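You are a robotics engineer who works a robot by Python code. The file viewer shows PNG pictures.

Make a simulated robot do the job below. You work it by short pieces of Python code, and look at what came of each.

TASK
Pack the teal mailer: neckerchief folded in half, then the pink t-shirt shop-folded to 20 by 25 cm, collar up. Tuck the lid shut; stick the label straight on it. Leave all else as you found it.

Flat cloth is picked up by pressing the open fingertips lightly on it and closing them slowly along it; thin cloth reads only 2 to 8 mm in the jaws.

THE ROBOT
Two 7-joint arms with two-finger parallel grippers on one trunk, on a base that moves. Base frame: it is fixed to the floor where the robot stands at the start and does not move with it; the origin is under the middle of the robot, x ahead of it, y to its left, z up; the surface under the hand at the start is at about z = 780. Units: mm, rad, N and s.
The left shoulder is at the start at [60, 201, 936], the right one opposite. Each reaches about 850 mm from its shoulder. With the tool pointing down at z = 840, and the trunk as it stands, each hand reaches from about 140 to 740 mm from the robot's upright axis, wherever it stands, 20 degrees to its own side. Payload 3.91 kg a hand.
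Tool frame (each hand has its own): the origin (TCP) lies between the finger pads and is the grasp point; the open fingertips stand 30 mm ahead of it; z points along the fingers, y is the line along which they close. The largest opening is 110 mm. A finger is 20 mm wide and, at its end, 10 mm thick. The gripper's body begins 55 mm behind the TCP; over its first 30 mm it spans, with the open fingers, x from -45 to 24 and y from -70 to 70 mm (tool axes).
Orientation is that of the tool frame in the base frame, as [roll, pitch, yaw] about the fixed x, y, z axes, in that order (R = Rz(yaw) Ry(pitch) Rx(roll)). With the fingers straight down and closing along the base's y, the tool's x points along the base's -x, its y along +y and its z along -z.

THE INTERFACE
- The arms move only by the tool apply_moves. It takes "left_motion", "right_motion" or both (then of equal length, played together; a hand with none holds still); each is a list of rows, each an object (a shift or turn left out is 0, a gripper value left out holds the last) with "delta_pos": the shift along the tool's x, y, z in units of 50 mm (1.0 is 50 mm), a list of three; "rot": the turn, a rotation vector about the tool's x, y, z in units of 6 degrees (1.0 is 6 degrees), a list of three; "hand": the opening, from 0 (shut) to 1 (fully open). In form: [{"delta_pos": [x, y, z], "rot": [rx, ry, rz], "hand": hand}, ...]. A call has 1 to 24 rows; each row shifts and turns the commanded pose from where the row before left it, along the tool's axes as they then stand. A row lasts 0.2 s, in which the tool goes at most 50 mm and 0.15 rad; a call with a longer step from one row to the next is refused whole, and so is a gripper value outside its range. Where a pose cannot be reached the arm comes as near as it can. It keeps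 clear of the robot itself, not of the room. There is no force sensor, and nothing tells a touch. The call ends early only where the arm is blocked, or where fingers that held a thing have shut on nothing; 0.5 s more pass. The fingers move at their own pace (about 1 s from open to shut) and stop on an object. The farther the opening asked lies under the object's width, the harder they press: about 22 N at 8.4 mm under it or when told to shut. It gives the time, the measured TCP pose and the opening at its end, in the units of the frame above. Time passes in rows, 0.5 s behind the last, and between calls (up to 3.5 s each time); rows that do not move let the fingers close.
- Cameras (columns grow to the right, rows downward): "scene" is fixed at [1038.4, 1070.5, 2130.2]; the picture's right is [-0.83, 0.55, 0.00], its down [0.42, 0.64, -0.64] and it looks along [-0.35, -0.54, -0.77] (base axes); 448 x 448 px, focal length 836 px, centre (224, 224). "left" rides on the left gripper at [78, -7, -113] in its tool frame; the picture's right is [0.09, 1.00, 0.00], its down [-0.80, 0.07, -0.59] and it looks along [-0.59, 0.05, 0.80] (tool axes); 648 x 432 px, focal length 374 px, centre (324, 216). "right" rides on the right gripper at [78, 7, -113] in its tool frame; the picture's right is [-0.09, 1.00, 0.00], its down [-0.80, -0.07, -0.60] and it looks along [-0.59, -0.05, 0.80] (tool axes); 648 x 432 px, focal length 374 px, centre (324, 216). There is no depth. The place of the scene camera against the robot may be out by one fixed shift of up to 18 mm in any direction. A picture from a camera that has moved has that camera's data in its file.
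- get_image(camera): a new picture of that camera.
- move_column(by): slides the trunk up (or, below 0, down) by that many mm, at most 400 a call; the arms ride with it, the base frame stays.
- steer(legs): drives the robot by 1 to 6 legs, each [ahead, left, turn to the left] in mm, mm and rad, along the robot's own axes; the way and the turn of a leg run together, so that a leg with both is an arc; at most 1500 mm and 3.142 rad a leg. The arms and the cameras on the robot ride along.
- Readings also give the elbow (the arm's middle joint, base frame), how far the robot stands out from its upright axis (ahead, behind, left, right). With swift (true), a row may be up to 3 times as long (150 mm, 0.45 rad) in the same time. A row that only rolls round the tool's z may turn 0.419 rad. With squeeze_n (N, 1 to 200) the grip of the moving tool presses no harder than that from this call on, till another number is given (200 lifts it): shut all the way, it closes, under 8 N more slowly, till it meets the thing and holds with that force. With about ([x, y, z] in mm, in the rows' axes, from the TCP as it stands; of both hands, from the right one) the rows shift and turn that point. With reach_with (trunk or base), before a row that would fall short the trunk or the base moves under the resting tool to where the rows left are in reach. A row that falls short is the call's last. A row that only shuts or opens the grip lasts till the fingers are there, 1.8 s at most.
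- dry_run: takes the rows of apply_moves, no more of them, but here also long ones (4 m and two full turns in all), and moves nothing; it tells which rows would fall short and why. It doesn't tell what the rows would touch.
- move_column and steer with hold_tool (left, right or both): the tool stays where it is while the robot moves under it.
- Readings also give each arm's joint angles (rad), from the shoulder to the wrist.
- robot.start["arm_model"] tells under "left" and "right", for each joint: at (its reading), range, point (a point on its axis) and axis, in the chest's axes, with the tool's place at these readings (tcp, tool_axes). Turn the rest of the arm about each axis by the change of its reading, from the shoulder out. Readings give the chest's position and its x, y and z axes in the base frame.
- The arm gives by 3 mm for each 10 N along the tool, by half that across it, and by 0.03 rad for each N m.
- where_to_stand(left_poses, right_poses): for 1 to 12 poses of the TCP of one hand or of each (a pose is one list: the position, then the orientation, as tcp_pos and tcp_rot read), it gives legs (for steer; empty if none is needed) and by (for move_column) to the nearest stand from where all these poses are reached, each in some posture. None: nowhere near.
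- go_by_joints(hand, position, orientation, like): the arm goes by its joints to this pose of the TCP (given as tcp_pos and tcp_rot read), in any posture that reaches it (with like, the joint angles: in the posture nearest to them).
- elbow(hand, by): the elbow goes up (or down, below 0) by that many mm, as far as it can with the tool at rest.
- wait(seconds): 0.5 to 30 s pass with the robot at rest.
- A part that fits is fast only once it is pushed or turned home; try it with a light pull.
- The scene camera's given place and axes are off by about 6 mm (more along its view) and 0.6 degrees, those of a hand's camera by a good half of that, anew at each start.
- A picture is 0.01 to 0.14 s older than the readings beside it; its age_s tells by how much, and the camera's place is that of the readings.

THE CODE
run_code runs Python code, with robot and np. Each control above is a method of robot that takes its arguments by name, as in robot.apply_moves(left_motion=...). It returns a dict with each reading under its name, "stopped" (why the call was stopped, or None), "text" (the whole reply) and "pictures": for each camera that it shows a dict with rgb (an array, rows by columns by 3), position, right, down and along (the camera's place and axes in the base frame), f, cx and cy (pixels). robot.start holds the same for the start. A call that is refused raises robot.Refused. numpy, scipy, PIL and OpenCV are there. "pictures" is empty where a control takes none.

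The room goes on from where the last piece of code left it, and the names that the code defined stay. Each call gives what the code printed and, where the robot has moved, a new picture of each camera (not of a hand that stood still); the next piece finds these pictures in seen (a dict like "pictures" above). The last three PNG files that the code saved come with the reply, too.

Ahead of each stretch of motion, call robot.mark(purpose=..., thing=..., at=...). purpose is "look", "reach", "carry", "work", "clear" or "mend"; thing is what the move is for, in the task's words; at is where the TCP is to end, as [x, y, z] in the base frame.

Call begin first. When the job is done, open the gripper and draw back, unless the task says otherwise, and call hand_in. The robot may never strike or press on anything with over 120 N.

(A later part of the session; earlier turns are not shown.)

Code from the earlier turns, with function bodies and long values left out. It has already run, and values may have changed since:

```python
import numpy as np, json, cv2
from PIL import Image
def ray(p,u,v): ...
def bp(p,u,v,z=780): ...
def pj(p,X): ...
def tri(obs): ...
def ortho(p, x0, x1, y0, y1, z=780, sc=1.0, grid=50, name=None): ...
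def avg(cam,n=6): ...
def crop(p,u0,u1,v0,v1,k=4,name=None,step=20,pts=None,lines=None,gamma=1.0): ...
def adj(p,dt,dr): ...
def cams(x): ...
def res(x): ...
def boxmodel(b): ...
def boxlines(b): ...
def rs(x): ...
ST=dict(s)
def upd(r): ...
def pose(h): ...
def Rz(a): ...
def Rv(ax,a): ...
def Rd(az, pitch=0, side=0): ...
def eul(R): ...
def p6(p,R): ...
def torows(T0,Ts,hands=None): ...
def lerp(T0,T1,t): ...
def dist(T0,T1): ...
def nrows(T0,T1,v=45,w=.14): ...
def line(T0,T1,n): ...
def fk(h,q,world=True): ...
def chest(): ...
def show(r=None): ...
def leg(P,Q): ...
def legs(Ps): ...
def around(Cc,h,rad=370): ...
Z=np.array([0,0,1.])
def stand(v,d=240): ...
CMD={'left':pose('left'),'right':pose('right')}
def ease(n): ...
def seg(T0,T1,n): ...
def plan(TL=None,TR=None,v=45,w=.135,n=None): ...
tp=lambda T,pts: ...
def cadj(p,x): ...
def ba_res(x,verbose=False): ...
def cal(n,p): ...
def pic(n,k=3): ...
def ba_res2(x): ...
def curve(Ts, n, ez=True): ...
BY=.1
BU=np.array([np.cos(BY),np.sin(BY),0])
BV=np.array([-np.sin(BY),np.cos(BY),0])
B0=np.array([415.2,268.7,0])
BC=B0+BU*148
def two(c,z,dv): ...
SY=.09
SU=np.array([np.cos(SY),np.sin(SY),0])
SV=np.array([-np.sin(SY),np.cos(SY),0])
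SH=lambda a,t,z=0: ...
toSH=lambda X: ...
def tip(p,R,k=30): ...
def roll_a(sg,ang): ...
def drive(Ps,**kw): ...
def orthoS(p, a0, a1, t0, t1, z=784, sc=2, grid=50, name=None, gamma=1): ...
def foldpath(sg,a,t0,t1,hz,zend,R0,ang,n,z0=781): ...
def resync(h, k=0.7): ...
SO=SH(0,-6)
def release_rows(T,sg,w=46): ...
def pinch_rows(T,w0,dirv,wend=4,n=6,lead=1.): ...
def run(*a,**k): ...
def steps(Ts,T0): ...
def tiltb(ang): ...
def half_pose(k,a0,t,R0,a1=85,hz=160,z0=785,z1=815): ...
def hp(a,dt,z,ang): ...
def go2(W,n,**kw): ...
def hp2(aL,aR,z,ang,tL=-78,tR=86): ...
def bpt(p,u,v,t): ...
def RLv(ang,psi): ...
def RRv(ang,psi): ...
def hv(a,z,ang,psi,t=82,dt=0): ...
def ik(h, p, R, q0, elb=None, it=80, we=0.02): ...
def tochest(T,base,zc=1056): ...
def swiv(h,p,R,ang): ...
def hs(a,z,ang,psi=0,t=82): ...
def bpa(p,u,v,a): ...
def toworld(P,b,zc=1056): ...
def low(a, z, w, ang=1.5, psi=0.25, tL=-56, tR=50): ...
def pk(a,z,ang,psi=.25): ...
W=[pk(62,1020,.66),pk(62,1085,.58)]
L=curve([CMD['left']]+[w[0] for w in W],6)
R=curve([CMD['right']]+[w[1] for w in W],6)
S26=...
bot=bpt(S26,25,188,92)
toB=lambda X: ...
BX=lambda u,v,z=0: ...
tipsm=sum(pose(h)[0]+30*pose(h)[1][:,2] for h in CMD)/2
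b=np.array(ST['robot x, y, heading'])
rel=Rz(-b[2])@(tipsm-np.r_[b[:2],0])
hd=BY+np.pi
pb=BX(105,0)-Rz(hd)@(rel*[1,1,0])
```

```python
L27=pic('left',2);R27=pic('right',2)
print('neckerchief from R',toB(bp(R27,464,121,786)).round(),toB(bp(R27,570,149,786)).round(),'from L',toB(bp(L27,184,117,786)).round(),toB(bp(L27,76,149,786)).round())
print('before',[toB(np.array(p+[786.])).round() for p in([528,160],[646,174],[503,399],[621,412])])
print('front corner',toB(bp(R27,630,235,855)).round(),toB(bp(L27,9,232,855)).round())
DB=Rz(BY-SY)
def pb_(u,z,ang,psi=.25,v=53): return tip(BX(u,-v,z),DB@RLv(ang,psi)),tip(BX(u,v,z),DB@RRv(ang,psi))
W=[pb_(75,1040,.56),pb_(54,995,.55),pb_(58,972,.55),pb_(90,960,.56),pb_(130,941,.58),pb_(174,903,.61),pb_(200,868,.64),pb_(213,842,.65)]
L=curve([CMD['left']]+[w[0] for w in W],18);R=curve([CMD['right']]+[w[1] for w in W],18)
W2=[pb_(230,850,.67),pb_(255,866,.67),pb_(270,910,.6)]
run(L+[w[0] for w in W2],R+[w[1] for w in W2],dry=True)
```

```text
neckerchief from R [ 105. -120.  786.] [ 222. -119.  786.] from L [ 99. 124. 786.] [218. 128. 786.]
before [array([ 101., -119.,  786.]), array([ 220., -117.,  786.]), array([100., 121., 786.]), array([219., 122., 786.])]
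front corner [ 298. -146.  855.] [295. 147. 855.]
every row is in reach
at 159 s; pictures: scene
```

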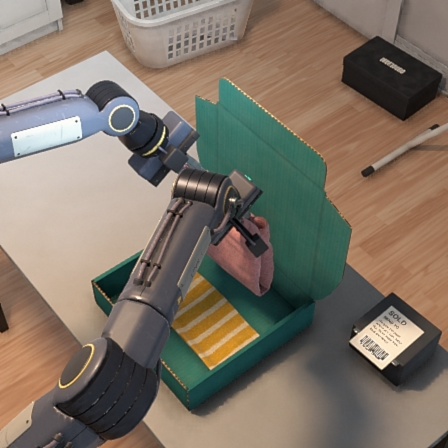

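```python
robot.mark(purpose="carry",thing="pink t-shirt (folded)",at=[float(x) for x in R[-1][0]])
r=run(L,R,frm='cmd')
L28=pic('left',2);R28=pic('right',2);S28=pic('scene',4);crop(S28,80,340,160,420,4,'b.png')
```

```text
stopped: None t 162.7
left [649.3, 233.1, 865.2] [2.484, 0.199, -1.623] w 5.9 q [-0.332, 0.885, -0.187, 1.784, 0.293, -0.122, -1.817] el [933.0, 125.0, 1285.0]
right [637.1, 352.6, 864.9] [-2.48, 0.199, 1.831] w 4.8 q [-0.63, 0.986, -0.614, 1.789, -1.025, -0.278, -0.281] el [921.0, 429.0, 1287.0]
base [1218.2, 351.7, -3.039] chest [1216.1, 349.4, 1054.6] out [610.0, 290.0, 290.0, 300.0]
left err [-1.4  1.5  0.1] 0.008
right err [-1.5  0.8 -0.2] 0.008
at 164 s; pictures: scene, right, left, b.png
```

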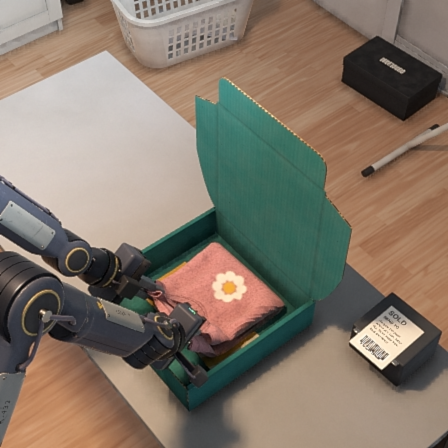

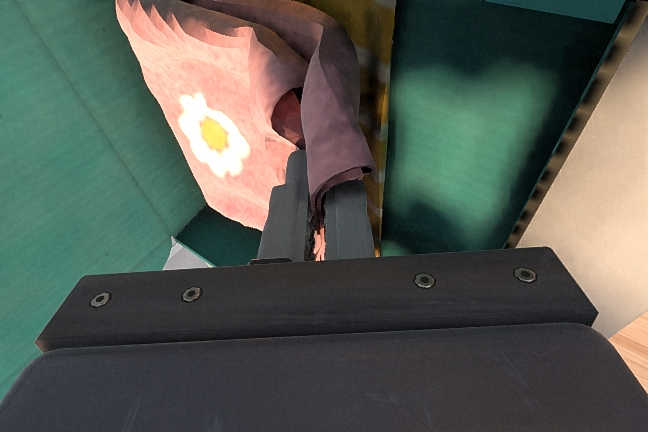

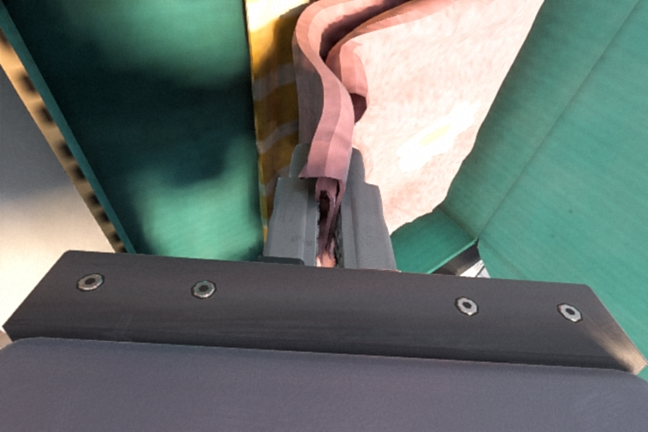

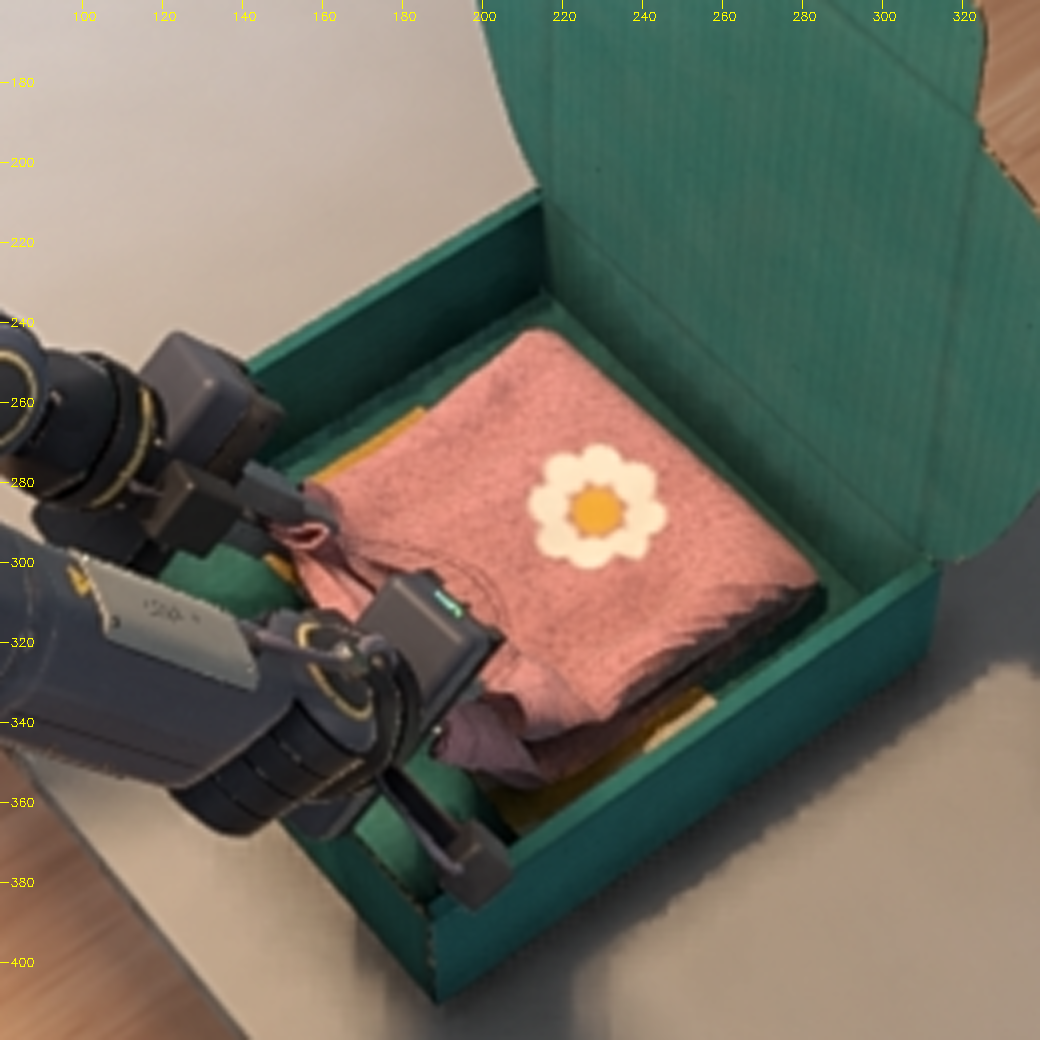

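```python
W=[pb_(213,842,.65),pb_(213,843,.65),pb_(222,846,.66),pb_(238,856,.66),pb_(256,870,.66),pb_(268,895,.64),pb_(275,930,.6),pb_(275,955,.56,v=62)]
ws=[20,34,34,34,34,34,34,34]
L=[w[0] for w in W];R=[w[1] for w in W]
robot.mark(purpose="clear",thing="pink t-shirt",at=[float(x) for x in R[-1][0]])
r=run(L,R,ws,ws,frm='cmd')
L29=pic('left',3);R29=pic('right',3);S29=pic('scene',6);crop(S29,80,340,160,420,4,'b.png')
def orthoB(p,u0=-20,u1=320,v0=-170,v1=170,z=800,sc=2,gamma=1,name=None,grid=50):
    global SO,SU,SV
    keep=(SO,SU,SV);SO,SU,SV=B0,BU,BV
    try: im=orthoS(p,-u1,-u0,v0,v1,z,sc,grid,name,gamma)
    finally: SO,SU,SV=keep
    return im
Image.fromarray(np.hstack([orthoB(L29),orthoB(R29)])).save('a.png')
```

```text
stopped: None t 166.6
left [709.7, 230.3, 979.9] [2.569, 0.211, -1.607] w 34.1 q [-0.764, 0.578, -0.59, 1.92, 0.417, 0.236, -1.796] el [1045.0, 152.0, 1364.0]
right [695.7, 368.7, 979.6] [-2.567, 0.209, 1.812] w 33.9 q [-0.145, 0.504, 0.187, 1.927, -0.972, 0.344, -0.59] el [970.0, 606.0, 1341.0]
base [1218.3, 351.7, -3.039] chest [1216.5, 349.7, 1054.2] out [560.0, 290.0, 300.0, 350.0]
left err [-1.4  1.7  0.3] 0.002
right err [-1.6  1.9 -0. ] 0.007
at 167 s; pictures: scene, right, left, b.png, a.png
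```

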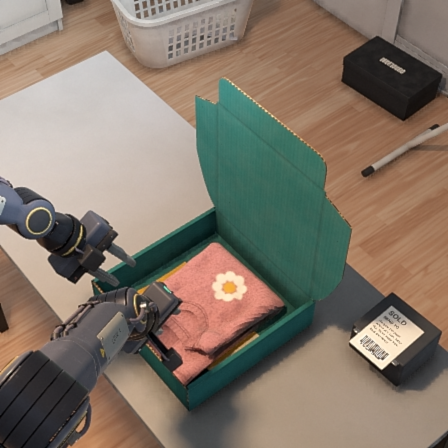

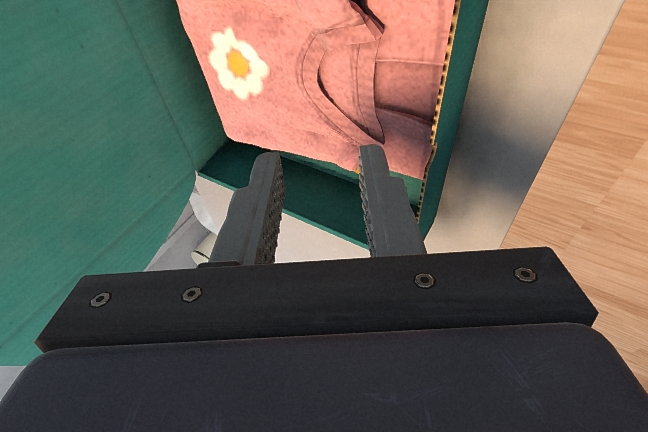

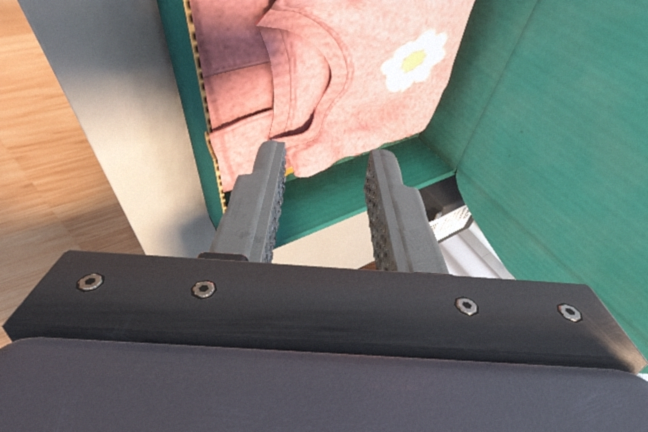

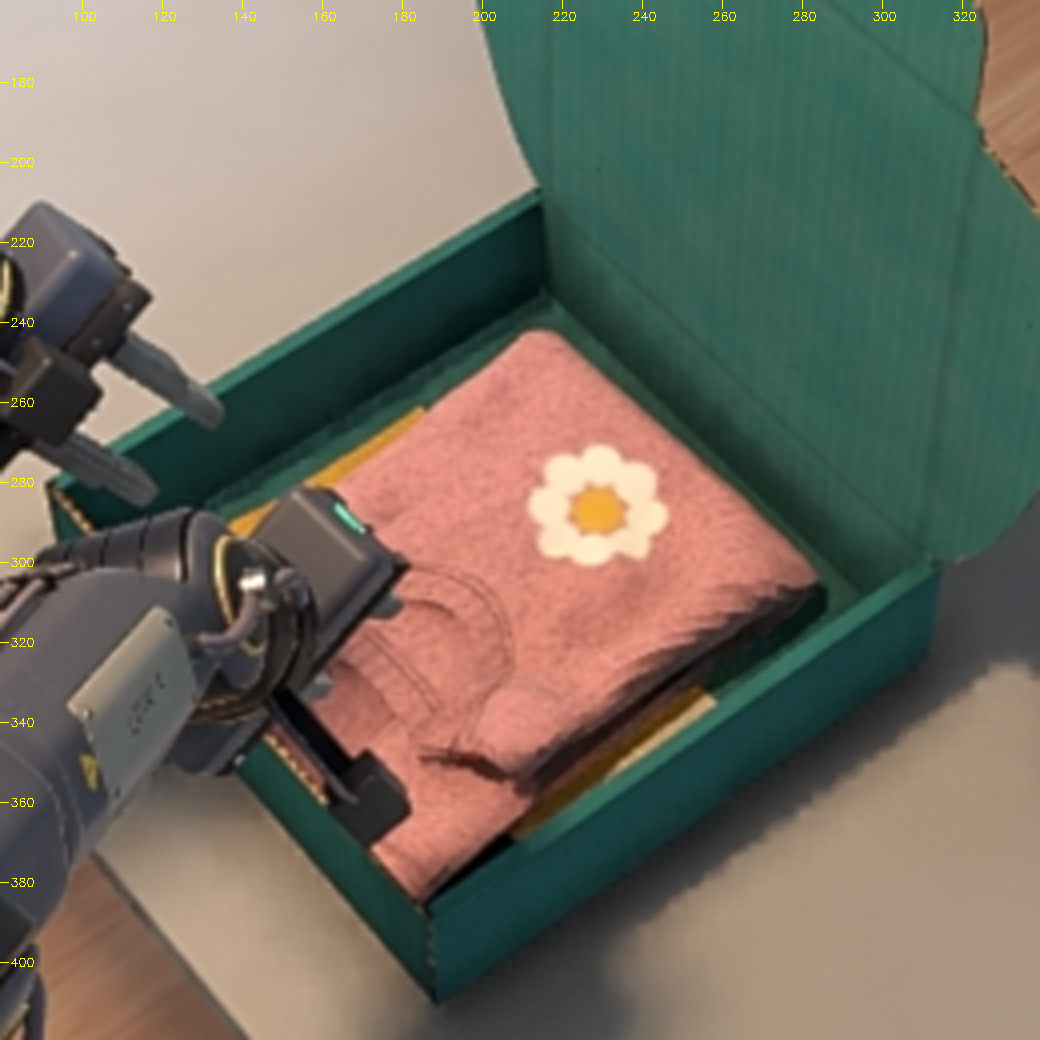

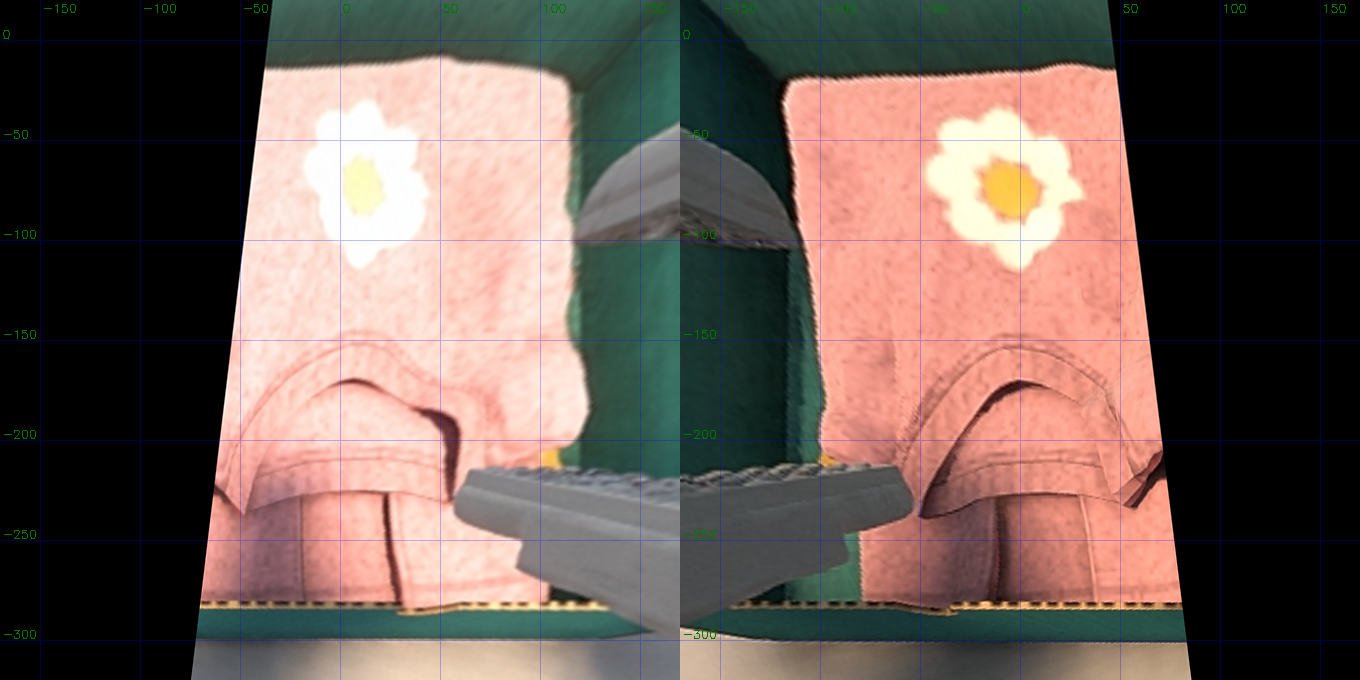

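```python
def bpu(p,u,v,u0=3):
    o,d=ray(p,u,v);k=(u0-(o-B0)@BU)/(d@BU);return toB(o+k*d).round()
print([tuple(bpu(S29,*uv)[1:]-[0,855]) for uv in[(312,298),(320,300),(330,294.5),(341.5,279),(351,227),(326,195),(325,189),(323,158),(217.5,102),(214.5,103.5),(196,95),(196,142),(205,183),(222,77.5)]])
resync('left');resync('right')
BETA=.28
FL0=DB@RLv(0,BETA);FR0=DB@RRv(0,BETA)
TL=tip(BX(250,-196,1146),FL0);TR=tip(BX(250,196,1146),FR0)
L,R=plan(TL,TR,v=38)
robot.mark(purpose="reach",thing="mailer's lid (side flaps)",at=[float(x) for x in tip(BX(2,182,1090),FR0)[0]])
if run(L,R,dry=True):
    r=run(L,R,30,30,frm='cmd')
    L30=pic('left',3);R30=pic('right',3);S30=pic('scene',6)
    Image.fromarray(np.hstack([orthoB(L30,z=795),orthoB(R30,z=795)])).save('a.png')
```

```text
[(np.float64(142.0), np.float64(3.0)), (np.float64(161.0), np.float64(19.0)), (np.float64(182.0), np.float64(59.0)), (np.float64(200.0), np.float64(126.0)), (np.float64(200.0), np.float64(266.0)), (np.float64(140.0), np.float64(290.0)), (np.float64(136.0), np.float64(301.0)), (np.float64(124.0), np.float64(361.0)), (np.float64(-133.0), np.float64(296.0)), (np.float64(-141.0), np.float64(287.0)), (np.float64(-194.0), np.float64(270.0)), (np.float64(-199.0), np.float64(147.0)), (np.float64(-174.0), np.float64(51.0)), (np.float64(-120.0), np.float64(360.0))]
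every row is in reach
stopped: None t 169.3
left [684.7, 90.7, 1174.4] [3.142, 0.281, -1.473] w 29.9 q [-0.424, 0.658, -0.71, 0.86, 0.347, 1.728, -1.688] el [993.0, 112.0, 1335.0]
right [642.6, 497.5, 1173.9] [-3.142, 0.288, 1.672] w 29.9 q [0.138, 0.625, 0.522, 0.86, -0.361, 1.73, -1.326] el [931.0, 643.0, 1303.0]
base [1218.3, 351.7, -3.039] chest [1216.1, 349.8, 1054.4] out [610.0, 290.0, 340.0, 400.0]
left err [ 0.4  0.3 -0.4] 0.003
right err [-1.   0.6 -0.9] 0.008
at 169 s; pictures: scene, right, left, a.png
```

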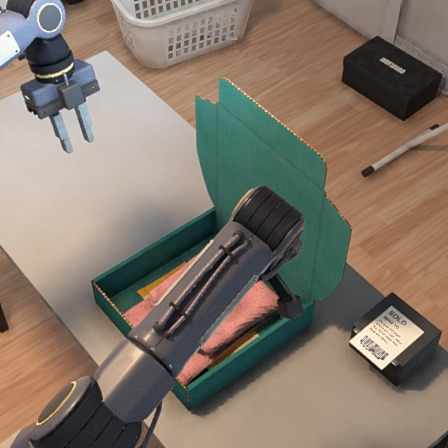

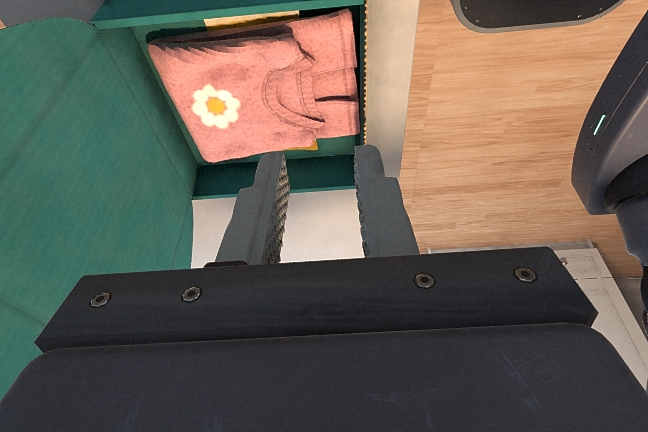

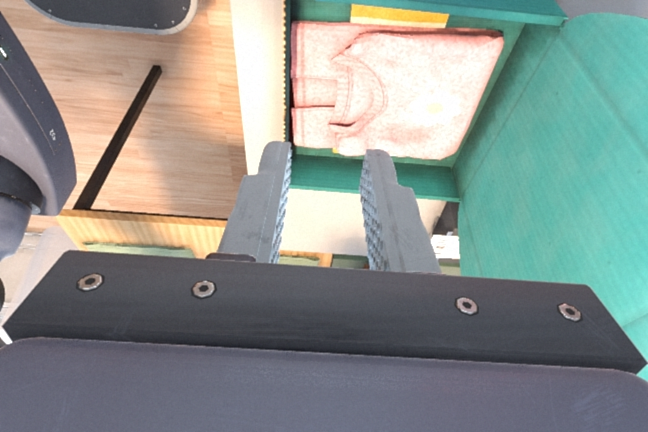

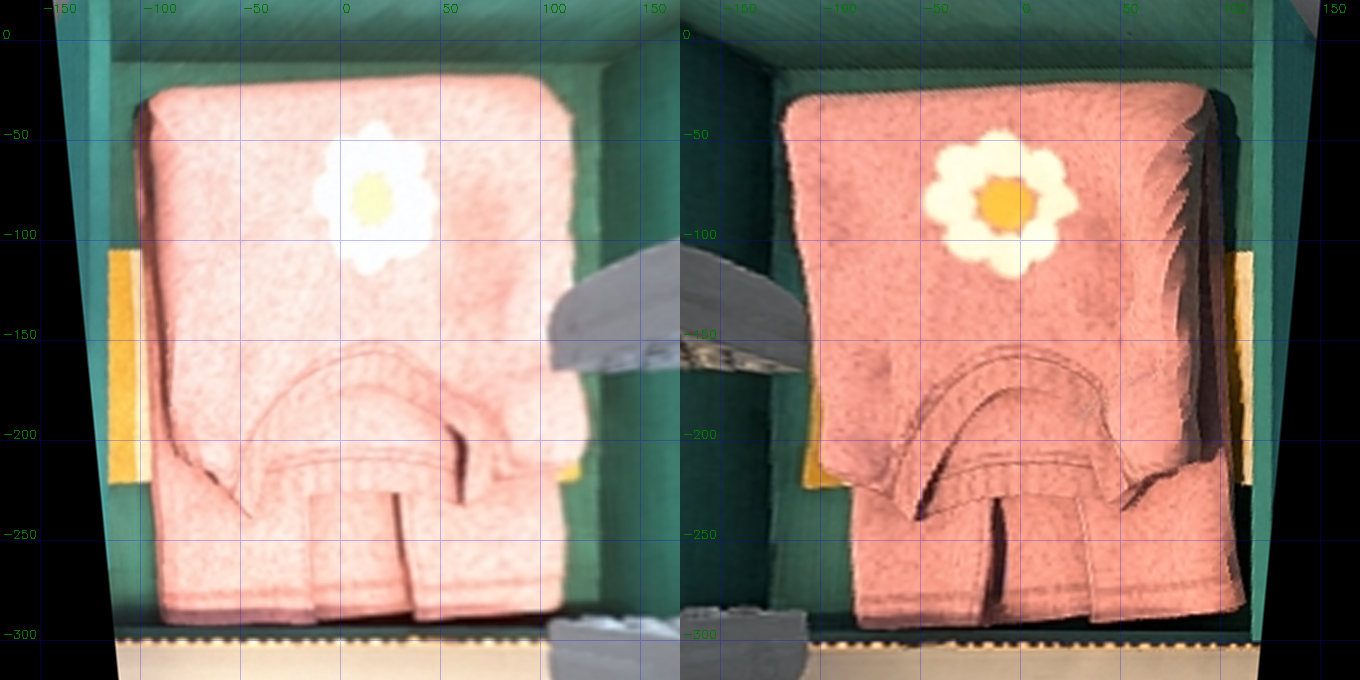

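```python
crop(L30,280,520,5,175,6,'a.png',gamma=2.2,step=10);crop(R30,135,375,0,175,6,'b.png',gamma=1.2,step=10)
```

```text
at 169 s; pictures: a.png, b.png
```

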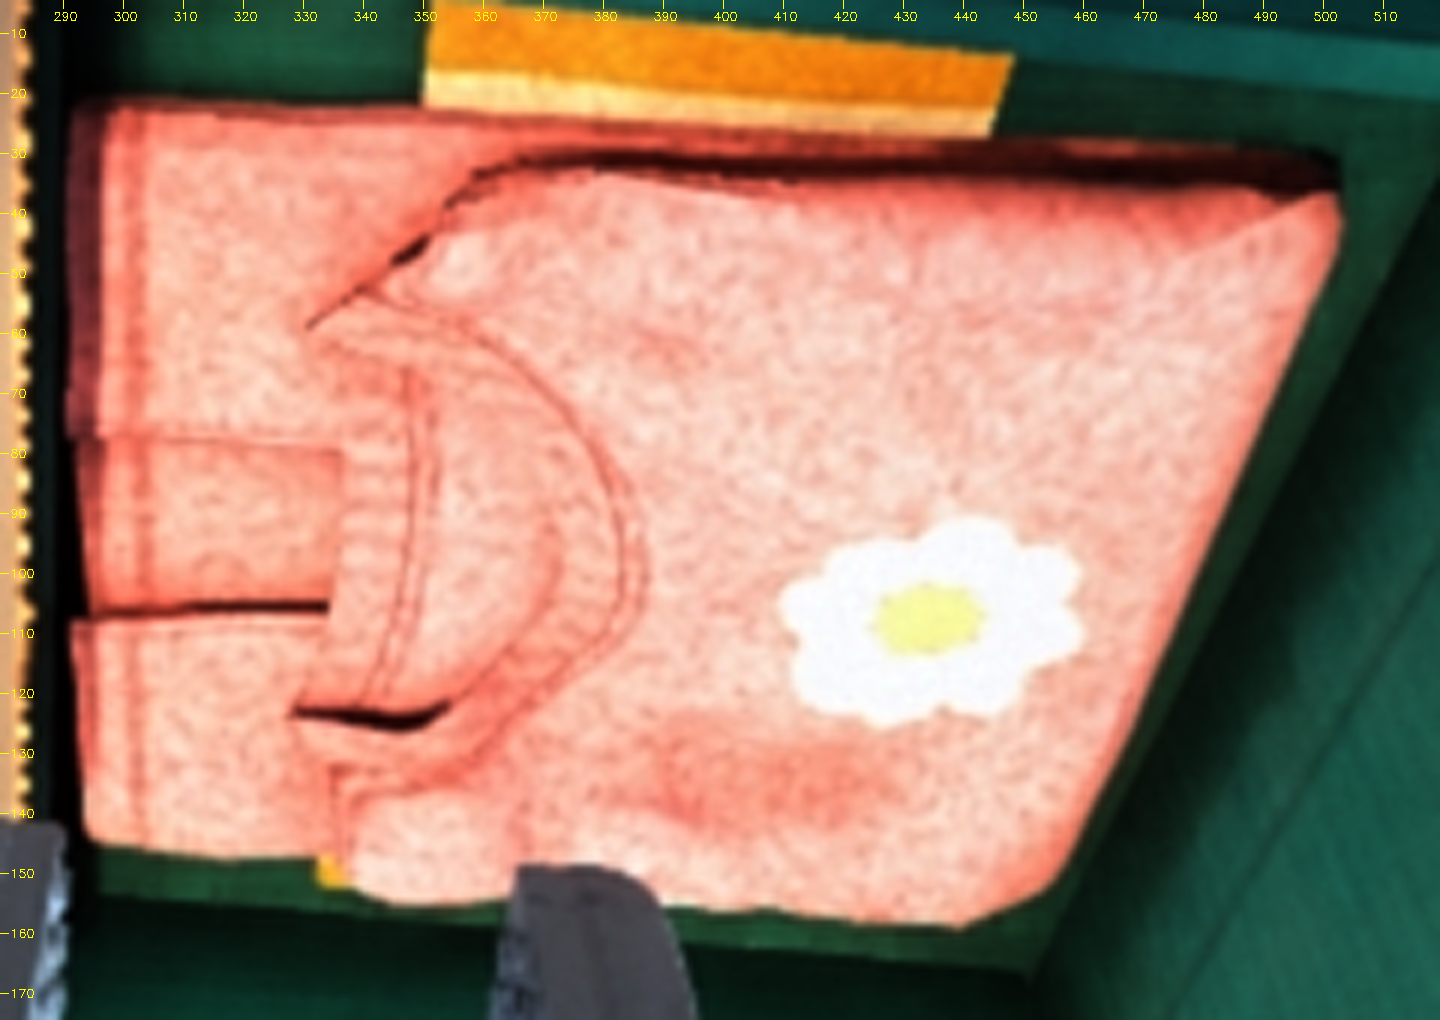

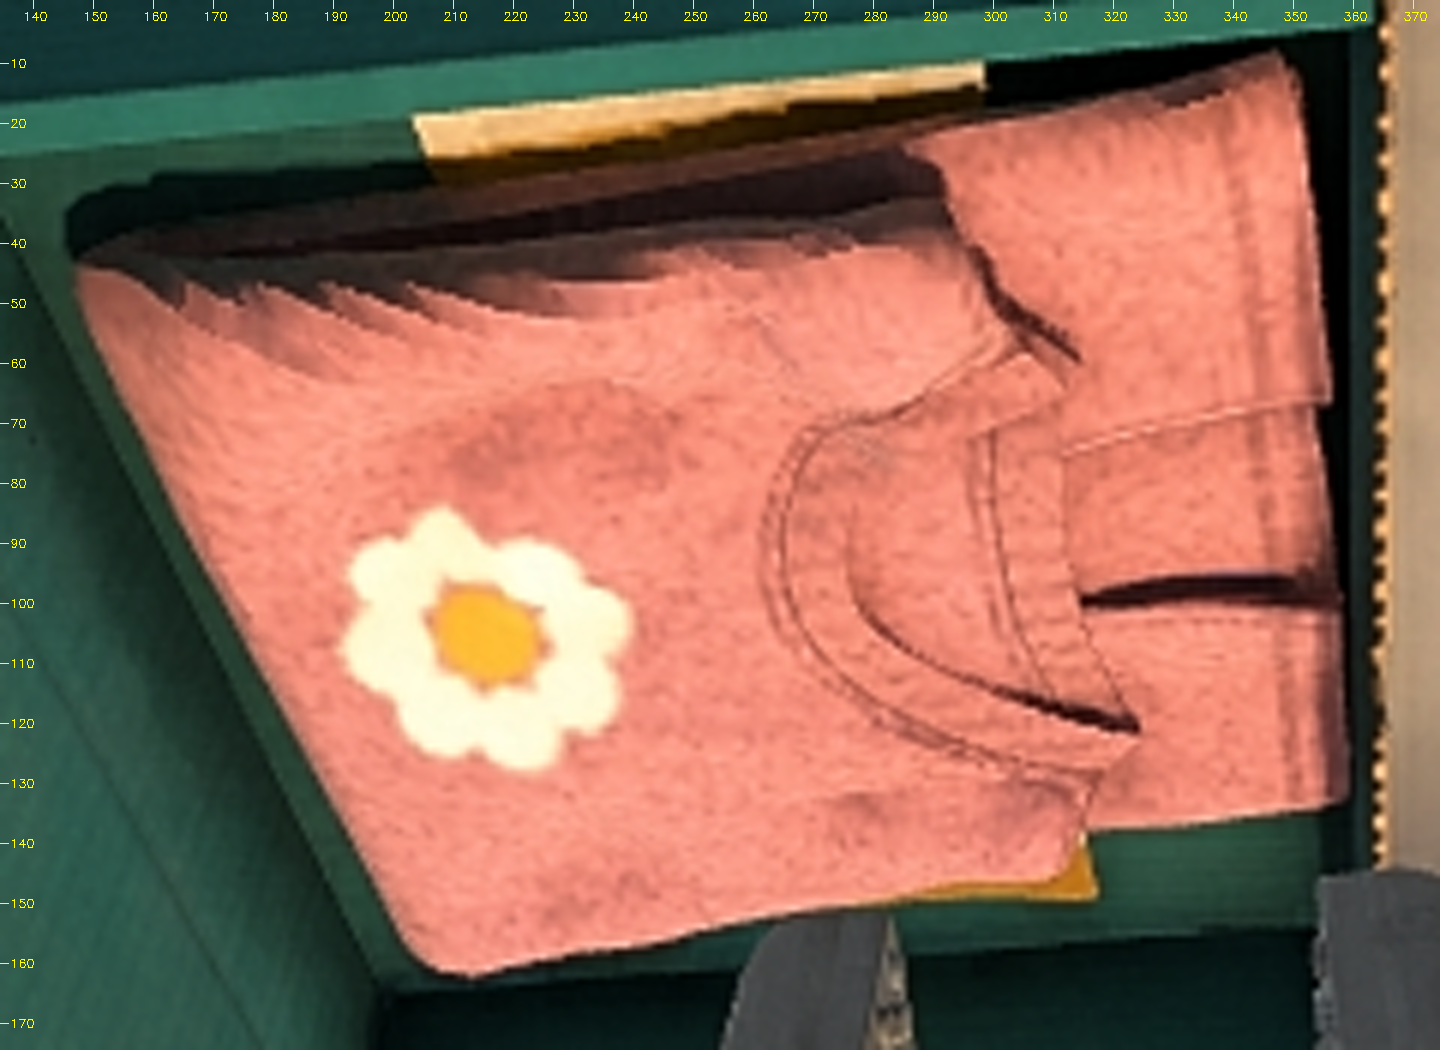

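```python
for n,o in {'tipL':[(L30,330.5,59.5),(R30,324,121.5)],'tipR':[(L30,328,123.5),(R30,313,63)],'juncL':[(L30,340,53),(R30,318,128)],'juncR':[(L30,335,132),(R30,304,56)],
 'daisy':[(L30,434,107.5),(R30,215.5,105)],'hem flapR corner':[(L30,291.5,108),(R30,356,66)],'hem flapL corner':[(L30,290.5,77),(R30,358,101)],'hemL':[(L30,293,21),(R30,359,133)],'hemR':[(L30,294,143),(R30,349,8)],
 'foldL':[(L30,502,38),(R30,208,160)],'foldR':[(L30,452,153),(R30,148,44)],'neck':[(L30,382.5,98),(R30,265,92)],'shoulderL':[(L30,358,35),(R30,312,145)],'shoulderR':[(L30,341,153),(R30,292,35)]}.items():
    X,e=tri(o);print(n,toB(X).round(),e)
print('front wall L',toB(bp(L30,283,60,855)),toB(bp(R30,364.5,60,855)),'floor/wall',toB(bp(R30,354,145,783)),toB(bp(L30,296,150,783)))
print('back floor',toB(bp(L30,452,166,783)),toB(bp(R30,198,164,783)))
```

```text
tipL [240. -47. 801.] [array([-0.1,  0. ]), array([-0.1, -0. ])]
tipR [233.  53. 806.] [array([-0.,  0.]), array([-0.1, -0. ])]
juncL [229. -58. 802.] [array([-0.5, -0. ]), array([-0.4,  0. ])]
juncR [222.  65. 809.] [array([-0.6, -0.1]), array([-0.7,  0.1])]
daisy [ 87.   5. 810.] [array([-0.6, -0.2]), array([-0.6,  0.1])]
hem flapR corner [290.  37. 796.] [array([-0.4,  0. ]), array([-0.5,  0. ])]
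hem flapL corner [292. -16. 800.] [array([-0.4,  0. ]), array([-0.4, -0. ])]
hemL [292. -86. 789.] [array([-1.7, -0.1]), array([-1.3,  0. ])]
hemR [284. 111. 790.] [array([0.3, 0. ]), array([ 0.4, -0. ])]
foldL [  39. -101.  809.] [array([-2. , -0.6]), array([-1.4,  0.5])]
foldR [ 27.  95. 800.] [array([-0.8, -0.3]), array([-1.1,  0.3])]
neck [159.   8. 794.] [array([-0.2, -0. ]), array([-0.2,  0. ])]
shoulderL [213. -86. 808.] [array([-3. , -0.4]), array([-2.3,  0.3])]
shoulderR [210.  98. 818.] [array([-1.5, -0.2]), array([-2. ,  0.3])]
front wall L [296.27 -72.09 855.  ] [296.46  78.98 855.  ] floor/wall [ 286.   -116.03  783.  ] [281.16 132.72 783.  ]
back floor [  5.71 140.24 783.  ] [   9.04 -131.29  783.  ]
at 169 s; pictures: none, as the robot has not moved
```

```python
def sh2(uL,uR,zL,zR,ang=0,psi=.15,vL=-66,vR=70): return tip(BX(uL,vL,zL),DB@RLv(ang,psi)),tip(BX(uR,vR,zR),DB@RRv(ang,psi))
W=[sh2(230,228,980,980,0,.2,-110,112),sh2(214,210,850,850)]
L=curve([CMD['left']]+[w[0] for w in W],10);R=curve([CMD['right']]+[w[1] for w in W],10)
robot.mark(purpose="mend",thing="pink t-shirt (bring its length to 25 cm)",at=[float(x) for x in sh2(214,210,797,799)[1][0]])
if run(L,R,dry=True):
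    r=run(L,R,40,40,frm='cmd')
    L31=pic('left',4);R31=pic('right',4)
    def sweep(pa,pb,u,v,zs=np.arange(780,830,1.),h=7):
        g=np.arange(-h,h+.1,.7);best=[]
        ga=cv2.cvtColor(pa['rgb'],cv2.COLOR_RGB2GRAY).astype(np.float32);gb=cv2.cvtColor(pb['rgb'],cv2.COLOR_RGB2GRAY).astype(np.float32)
        for z in zs:
            X=B0+BU*(u+g)[:,None,None]+BV*(v+g)[None,:,None]+Z*z;P=[]
            for p,G in((pa,ga),(pb,gb)):
                uv=pj(p,X).astype(np.float32);q=cv2.remap(G,uv[...,0],uv[...,1],cv2.INTER_LINEAR);q=cv2.GaussianBlur(q,(0,0),1)-cv2.GaussianBlur(q,(0,0),4);P.append((q-q.mean())/(q.std()+1e-6))
            best.append((P[0]*P[1]).mean())
        i=int(np.argmax(best));return zs[i],round(float(best[i]),2)
    for v in(-66,70):
        print(v,[(u,sweep(L31,R31,u,v),sweep(L30,R30,u,v,h=10)) for u in(190,210,240,255,270)])
    Image.fromarray(np.hstack([orthoB(L31,z=800),orthoB(R31,z=800)])).save('a.png')
```

```text
every row is in reach
stopped: None t 171.9
left [634.2, 220.3, 879.4] [3.14, 0.153, -1.471] w 40.0 q [-0.524, 1.124, -0.653, 1.173, 0.456, 1.03, -1.635] el [907.0, 209.0, 1244.0]
right [616.9, 362.4, 878.9] [-3.14, 0.157, 1.674] w 39.8 q [0.009, 1.058, 0.372, 1.164, -0.595, 1.068, -1.061] el [839.0, 573.0, 1210.0]
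base [1218.3, 351.7, -3.039] chest [1215.7, 349.8, 1054.5] out [650.0, 290.0, 300.0, 340.0]
left err [-1.   0.4 -0.3] 0.003
right err [ 0.2 -1.4 -0.8] 0.008
-66 [(190, (np.float64(812.0), 0.51), (np.float64(787.0), 0.2)), (210, (np.float64(811.0), 0.6), (np.float64(812.0), 0.44)), (240, (np.float64(811.0), 0.45), (np.float64(795.0), 0.21)), (255, (np.float64(818.0), 0.44), (np.float64(824.0), 0.33)), (270, (np.float64(818.0), 0.48), (np.float64(783.0), 0.63))]
70 [(190, (np.float64(805.0), 0.37), (np.float64(822.0), 0.55)), (210, (np.float64(790.0), 0.49), (np.float64(822.0), 0.54)), (240, (np.float64(787.0), 0.67), (np.float64(797.0), 0.58)), (255, (np.float64(819.0), 0.49), (np.float64(795.0), 0.38)), (270, (np.float64(781.0), 0.5), (np.float64(780.0), 0.74))]
at 172 s; pictures: scene, right, left, a.png
```

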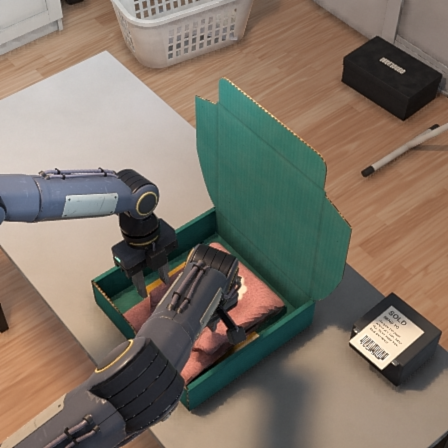

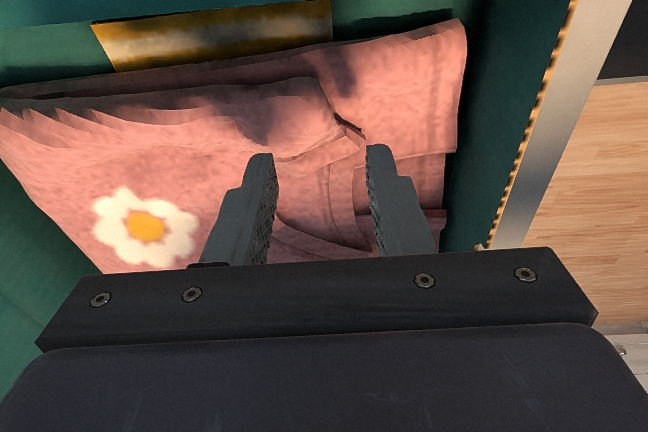

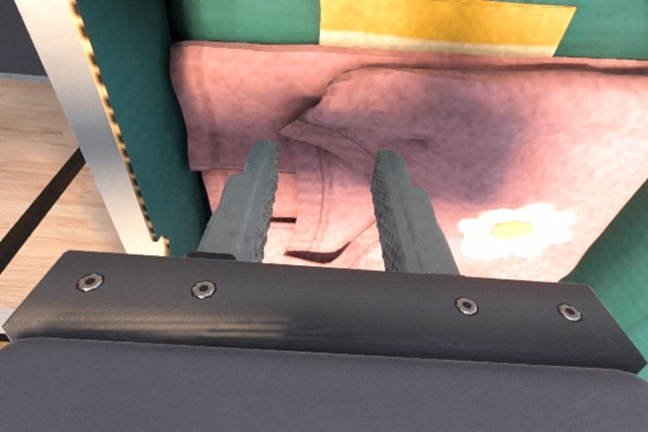

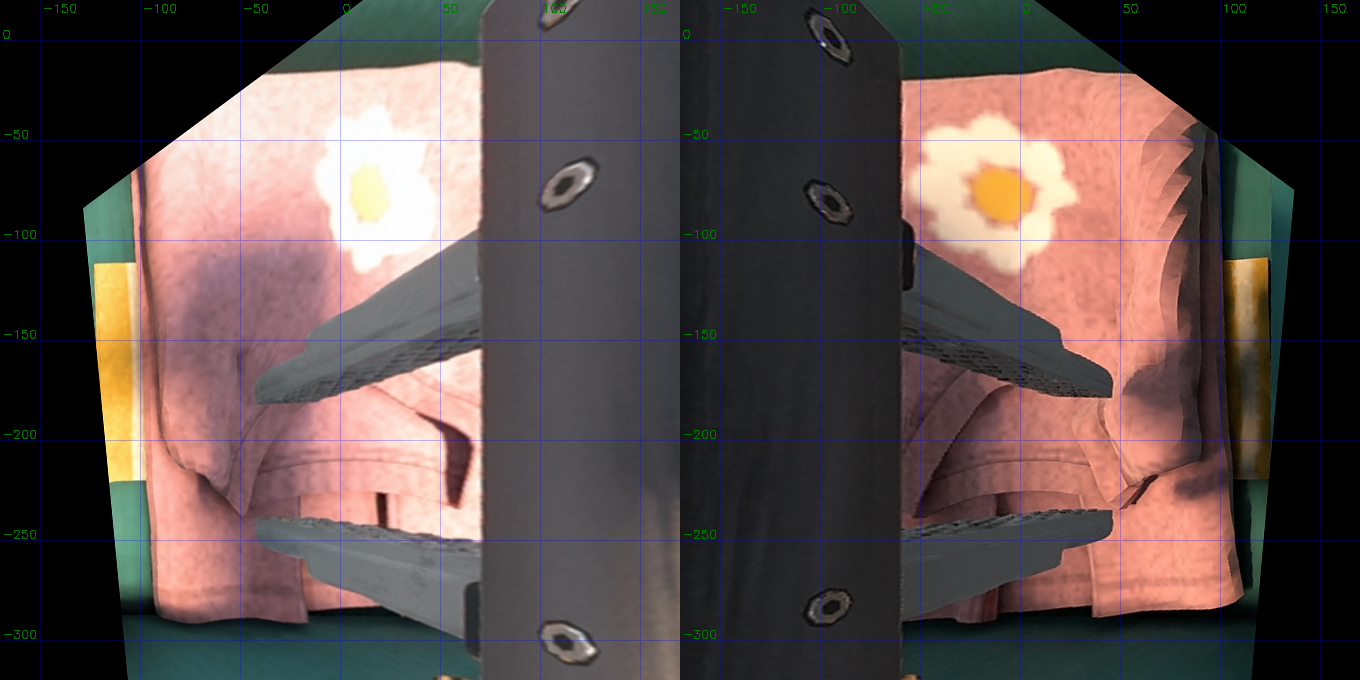

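```python
resync('left');resync('right')
W=[sh2(215,211,z,z,0,.15,-61,65) for z in(828,808,799,794.5)]
r=run([w[0] for w in W],[w[1] for w in W],42,42,frm='cmd')
```

```text
stopped: None t 173.6
left [635.9, 225.1, 824.4] [3.138, 0.15, -1.471] w 42.0 q [-0.482, 1.21, -0.607, 1.182, 0.466, 0.92, -1.649] el [891.0, 211.0, 1217.0]
right [617.9, 358.8, 824.5] [3.136, 0.15, 1.668] w 41.8 q [0.016, 1.154, 0.337, 1.155, -0.62, 0.983, -1.052] el [826.0, 564.0, 1182.0]
base [1218.2, 351.7, -3.039] chest [1215.7, 349.8, 1054.5] out [650.0, 290.0, 300.0, 330.0]
left err [0.2 0.1 0.2] 0.004
right err [-0.3 -0.1  0.3] 0.006
at 174 s; pictures: scene, right, left
```

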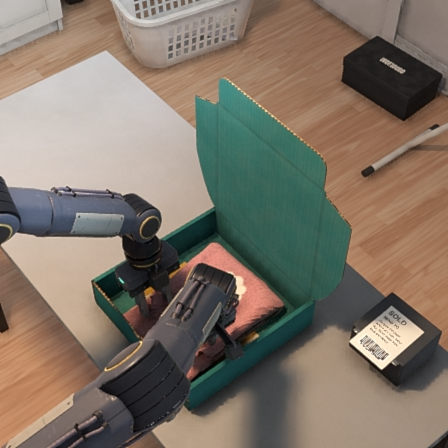

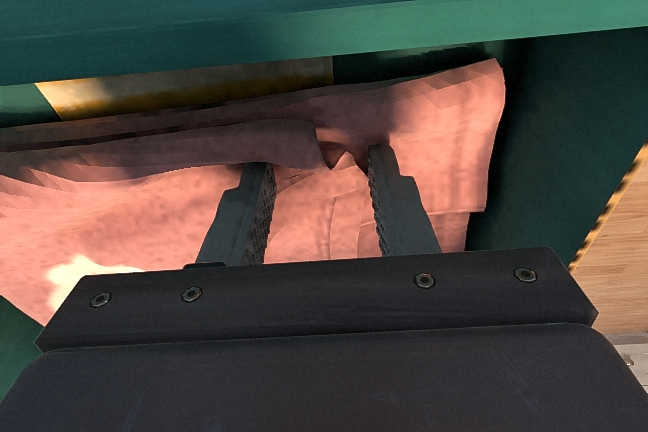

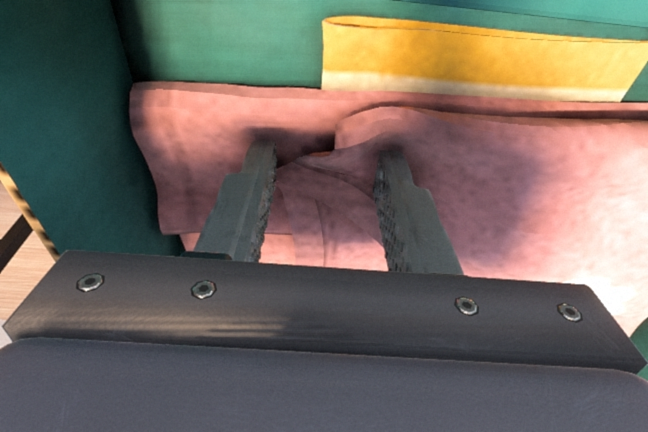

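```python
W=sh2(215,211,793.5,794,0,.15,-61,65)
L,wl=pinch_rows(W[0],42,-BU,wend=6,n=6,lead=0);R,wr=pinch_rows(W[1],42,-BU,wend=6,n=6,lead=0)
r=run(L,R,wl,wr,frm='cmd')
```

```text
stopped: None t 176.2
left [617.9, 223.6, 824.0] [3.138, 0.148, -1.471] w 2.4 q [-0.45, 1.25, -0.606, 1.077, 0.457, 0.974, -1.628] el [883.0, 208.0, 1203.0]
right [600.3, 356.7, 824.1] [3.138, 0.148, 1.67] w 4.6 q [0.009, 1.199, 0.34, 1.054, -0.613, 1.03, -1.089] el [821.0, 556.0, 1169.0]
base [1218.2, 351.7, -3.039] chest [1215.9, 349.8, 1054.5] out [670.0, 290.0, 290.0, 320.0]
left err [0.1 0.4 0.8] 0.004
right err [ 0.  -0.4  0.4] 0.004
at 176 s; pictures: scene, right, left
```

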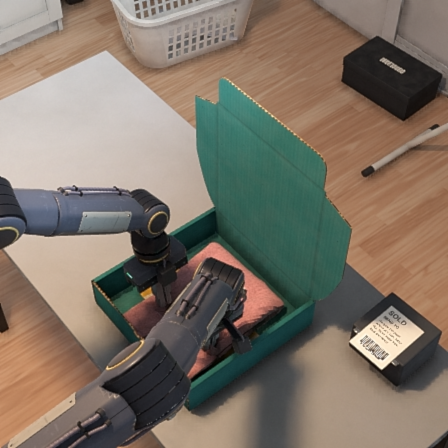

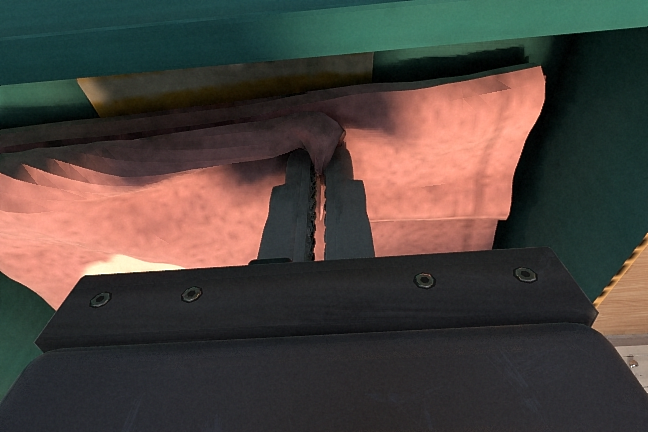

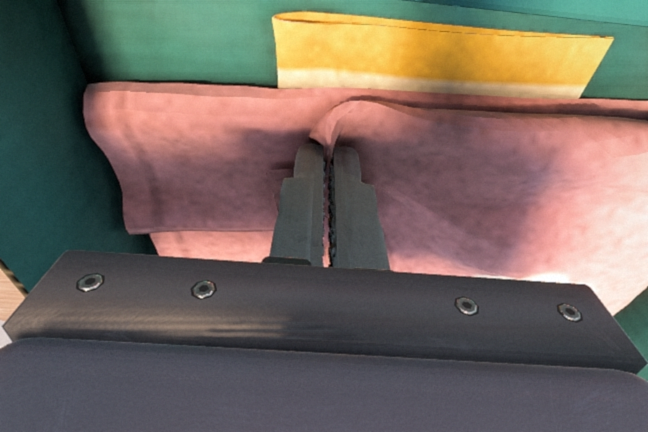

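```python
S32=pic('scene',4)
W=[sh2(197+du,193+du,z,z,0,.15,-60,66) for du,z in[(0,802),(2,814),(9,820),(19,821),(28,819),(33,815)]]
r=run([w[0] for w in W],[w[1] for w in W],frm='cmd')
L33=pic('left',3);R33=pic('right',3);S33=pic('scene',4)
Image.fromarray(np.hstack([crop(S32,160,320,220,390,4),crop(S33,160,320,220,390,4)])).save('b.png')
Image.fromarray(np.hstack([orthoB(L33,z=795),orthoB(R33,z=795)])).save('a.png')
```

```text
stopped: None t 178.0
left [650.7, 227.6, 844.5] [3.138, 0.148, -1.471] w 2.4 q [-0.527, 1.145, -0.621, 1.264, 0.463, 0.916, -1.649] el [905.0, 213.0, 1238.0]
right [633.2, 361.0, 844.9] [3.14, 0.148, 1.67] w 4.6 q [0.009, 1.077, 0.335, 1.246, -0.611, 0.972, -1.023] el [836.0, 571.0, 1203.0]
base [1218.2, 351.7, -3.039] chest [1215.6, 349.8, 1053.8] out [640.0, 290.0, 300.0, 340.0]
left err [ 0.2  0.1 -0.2] 0.004
right err [ 0.2 -0.4  0.2] 0.003
at 178 s; pictures: scene, right, left, b.png, a.png
```

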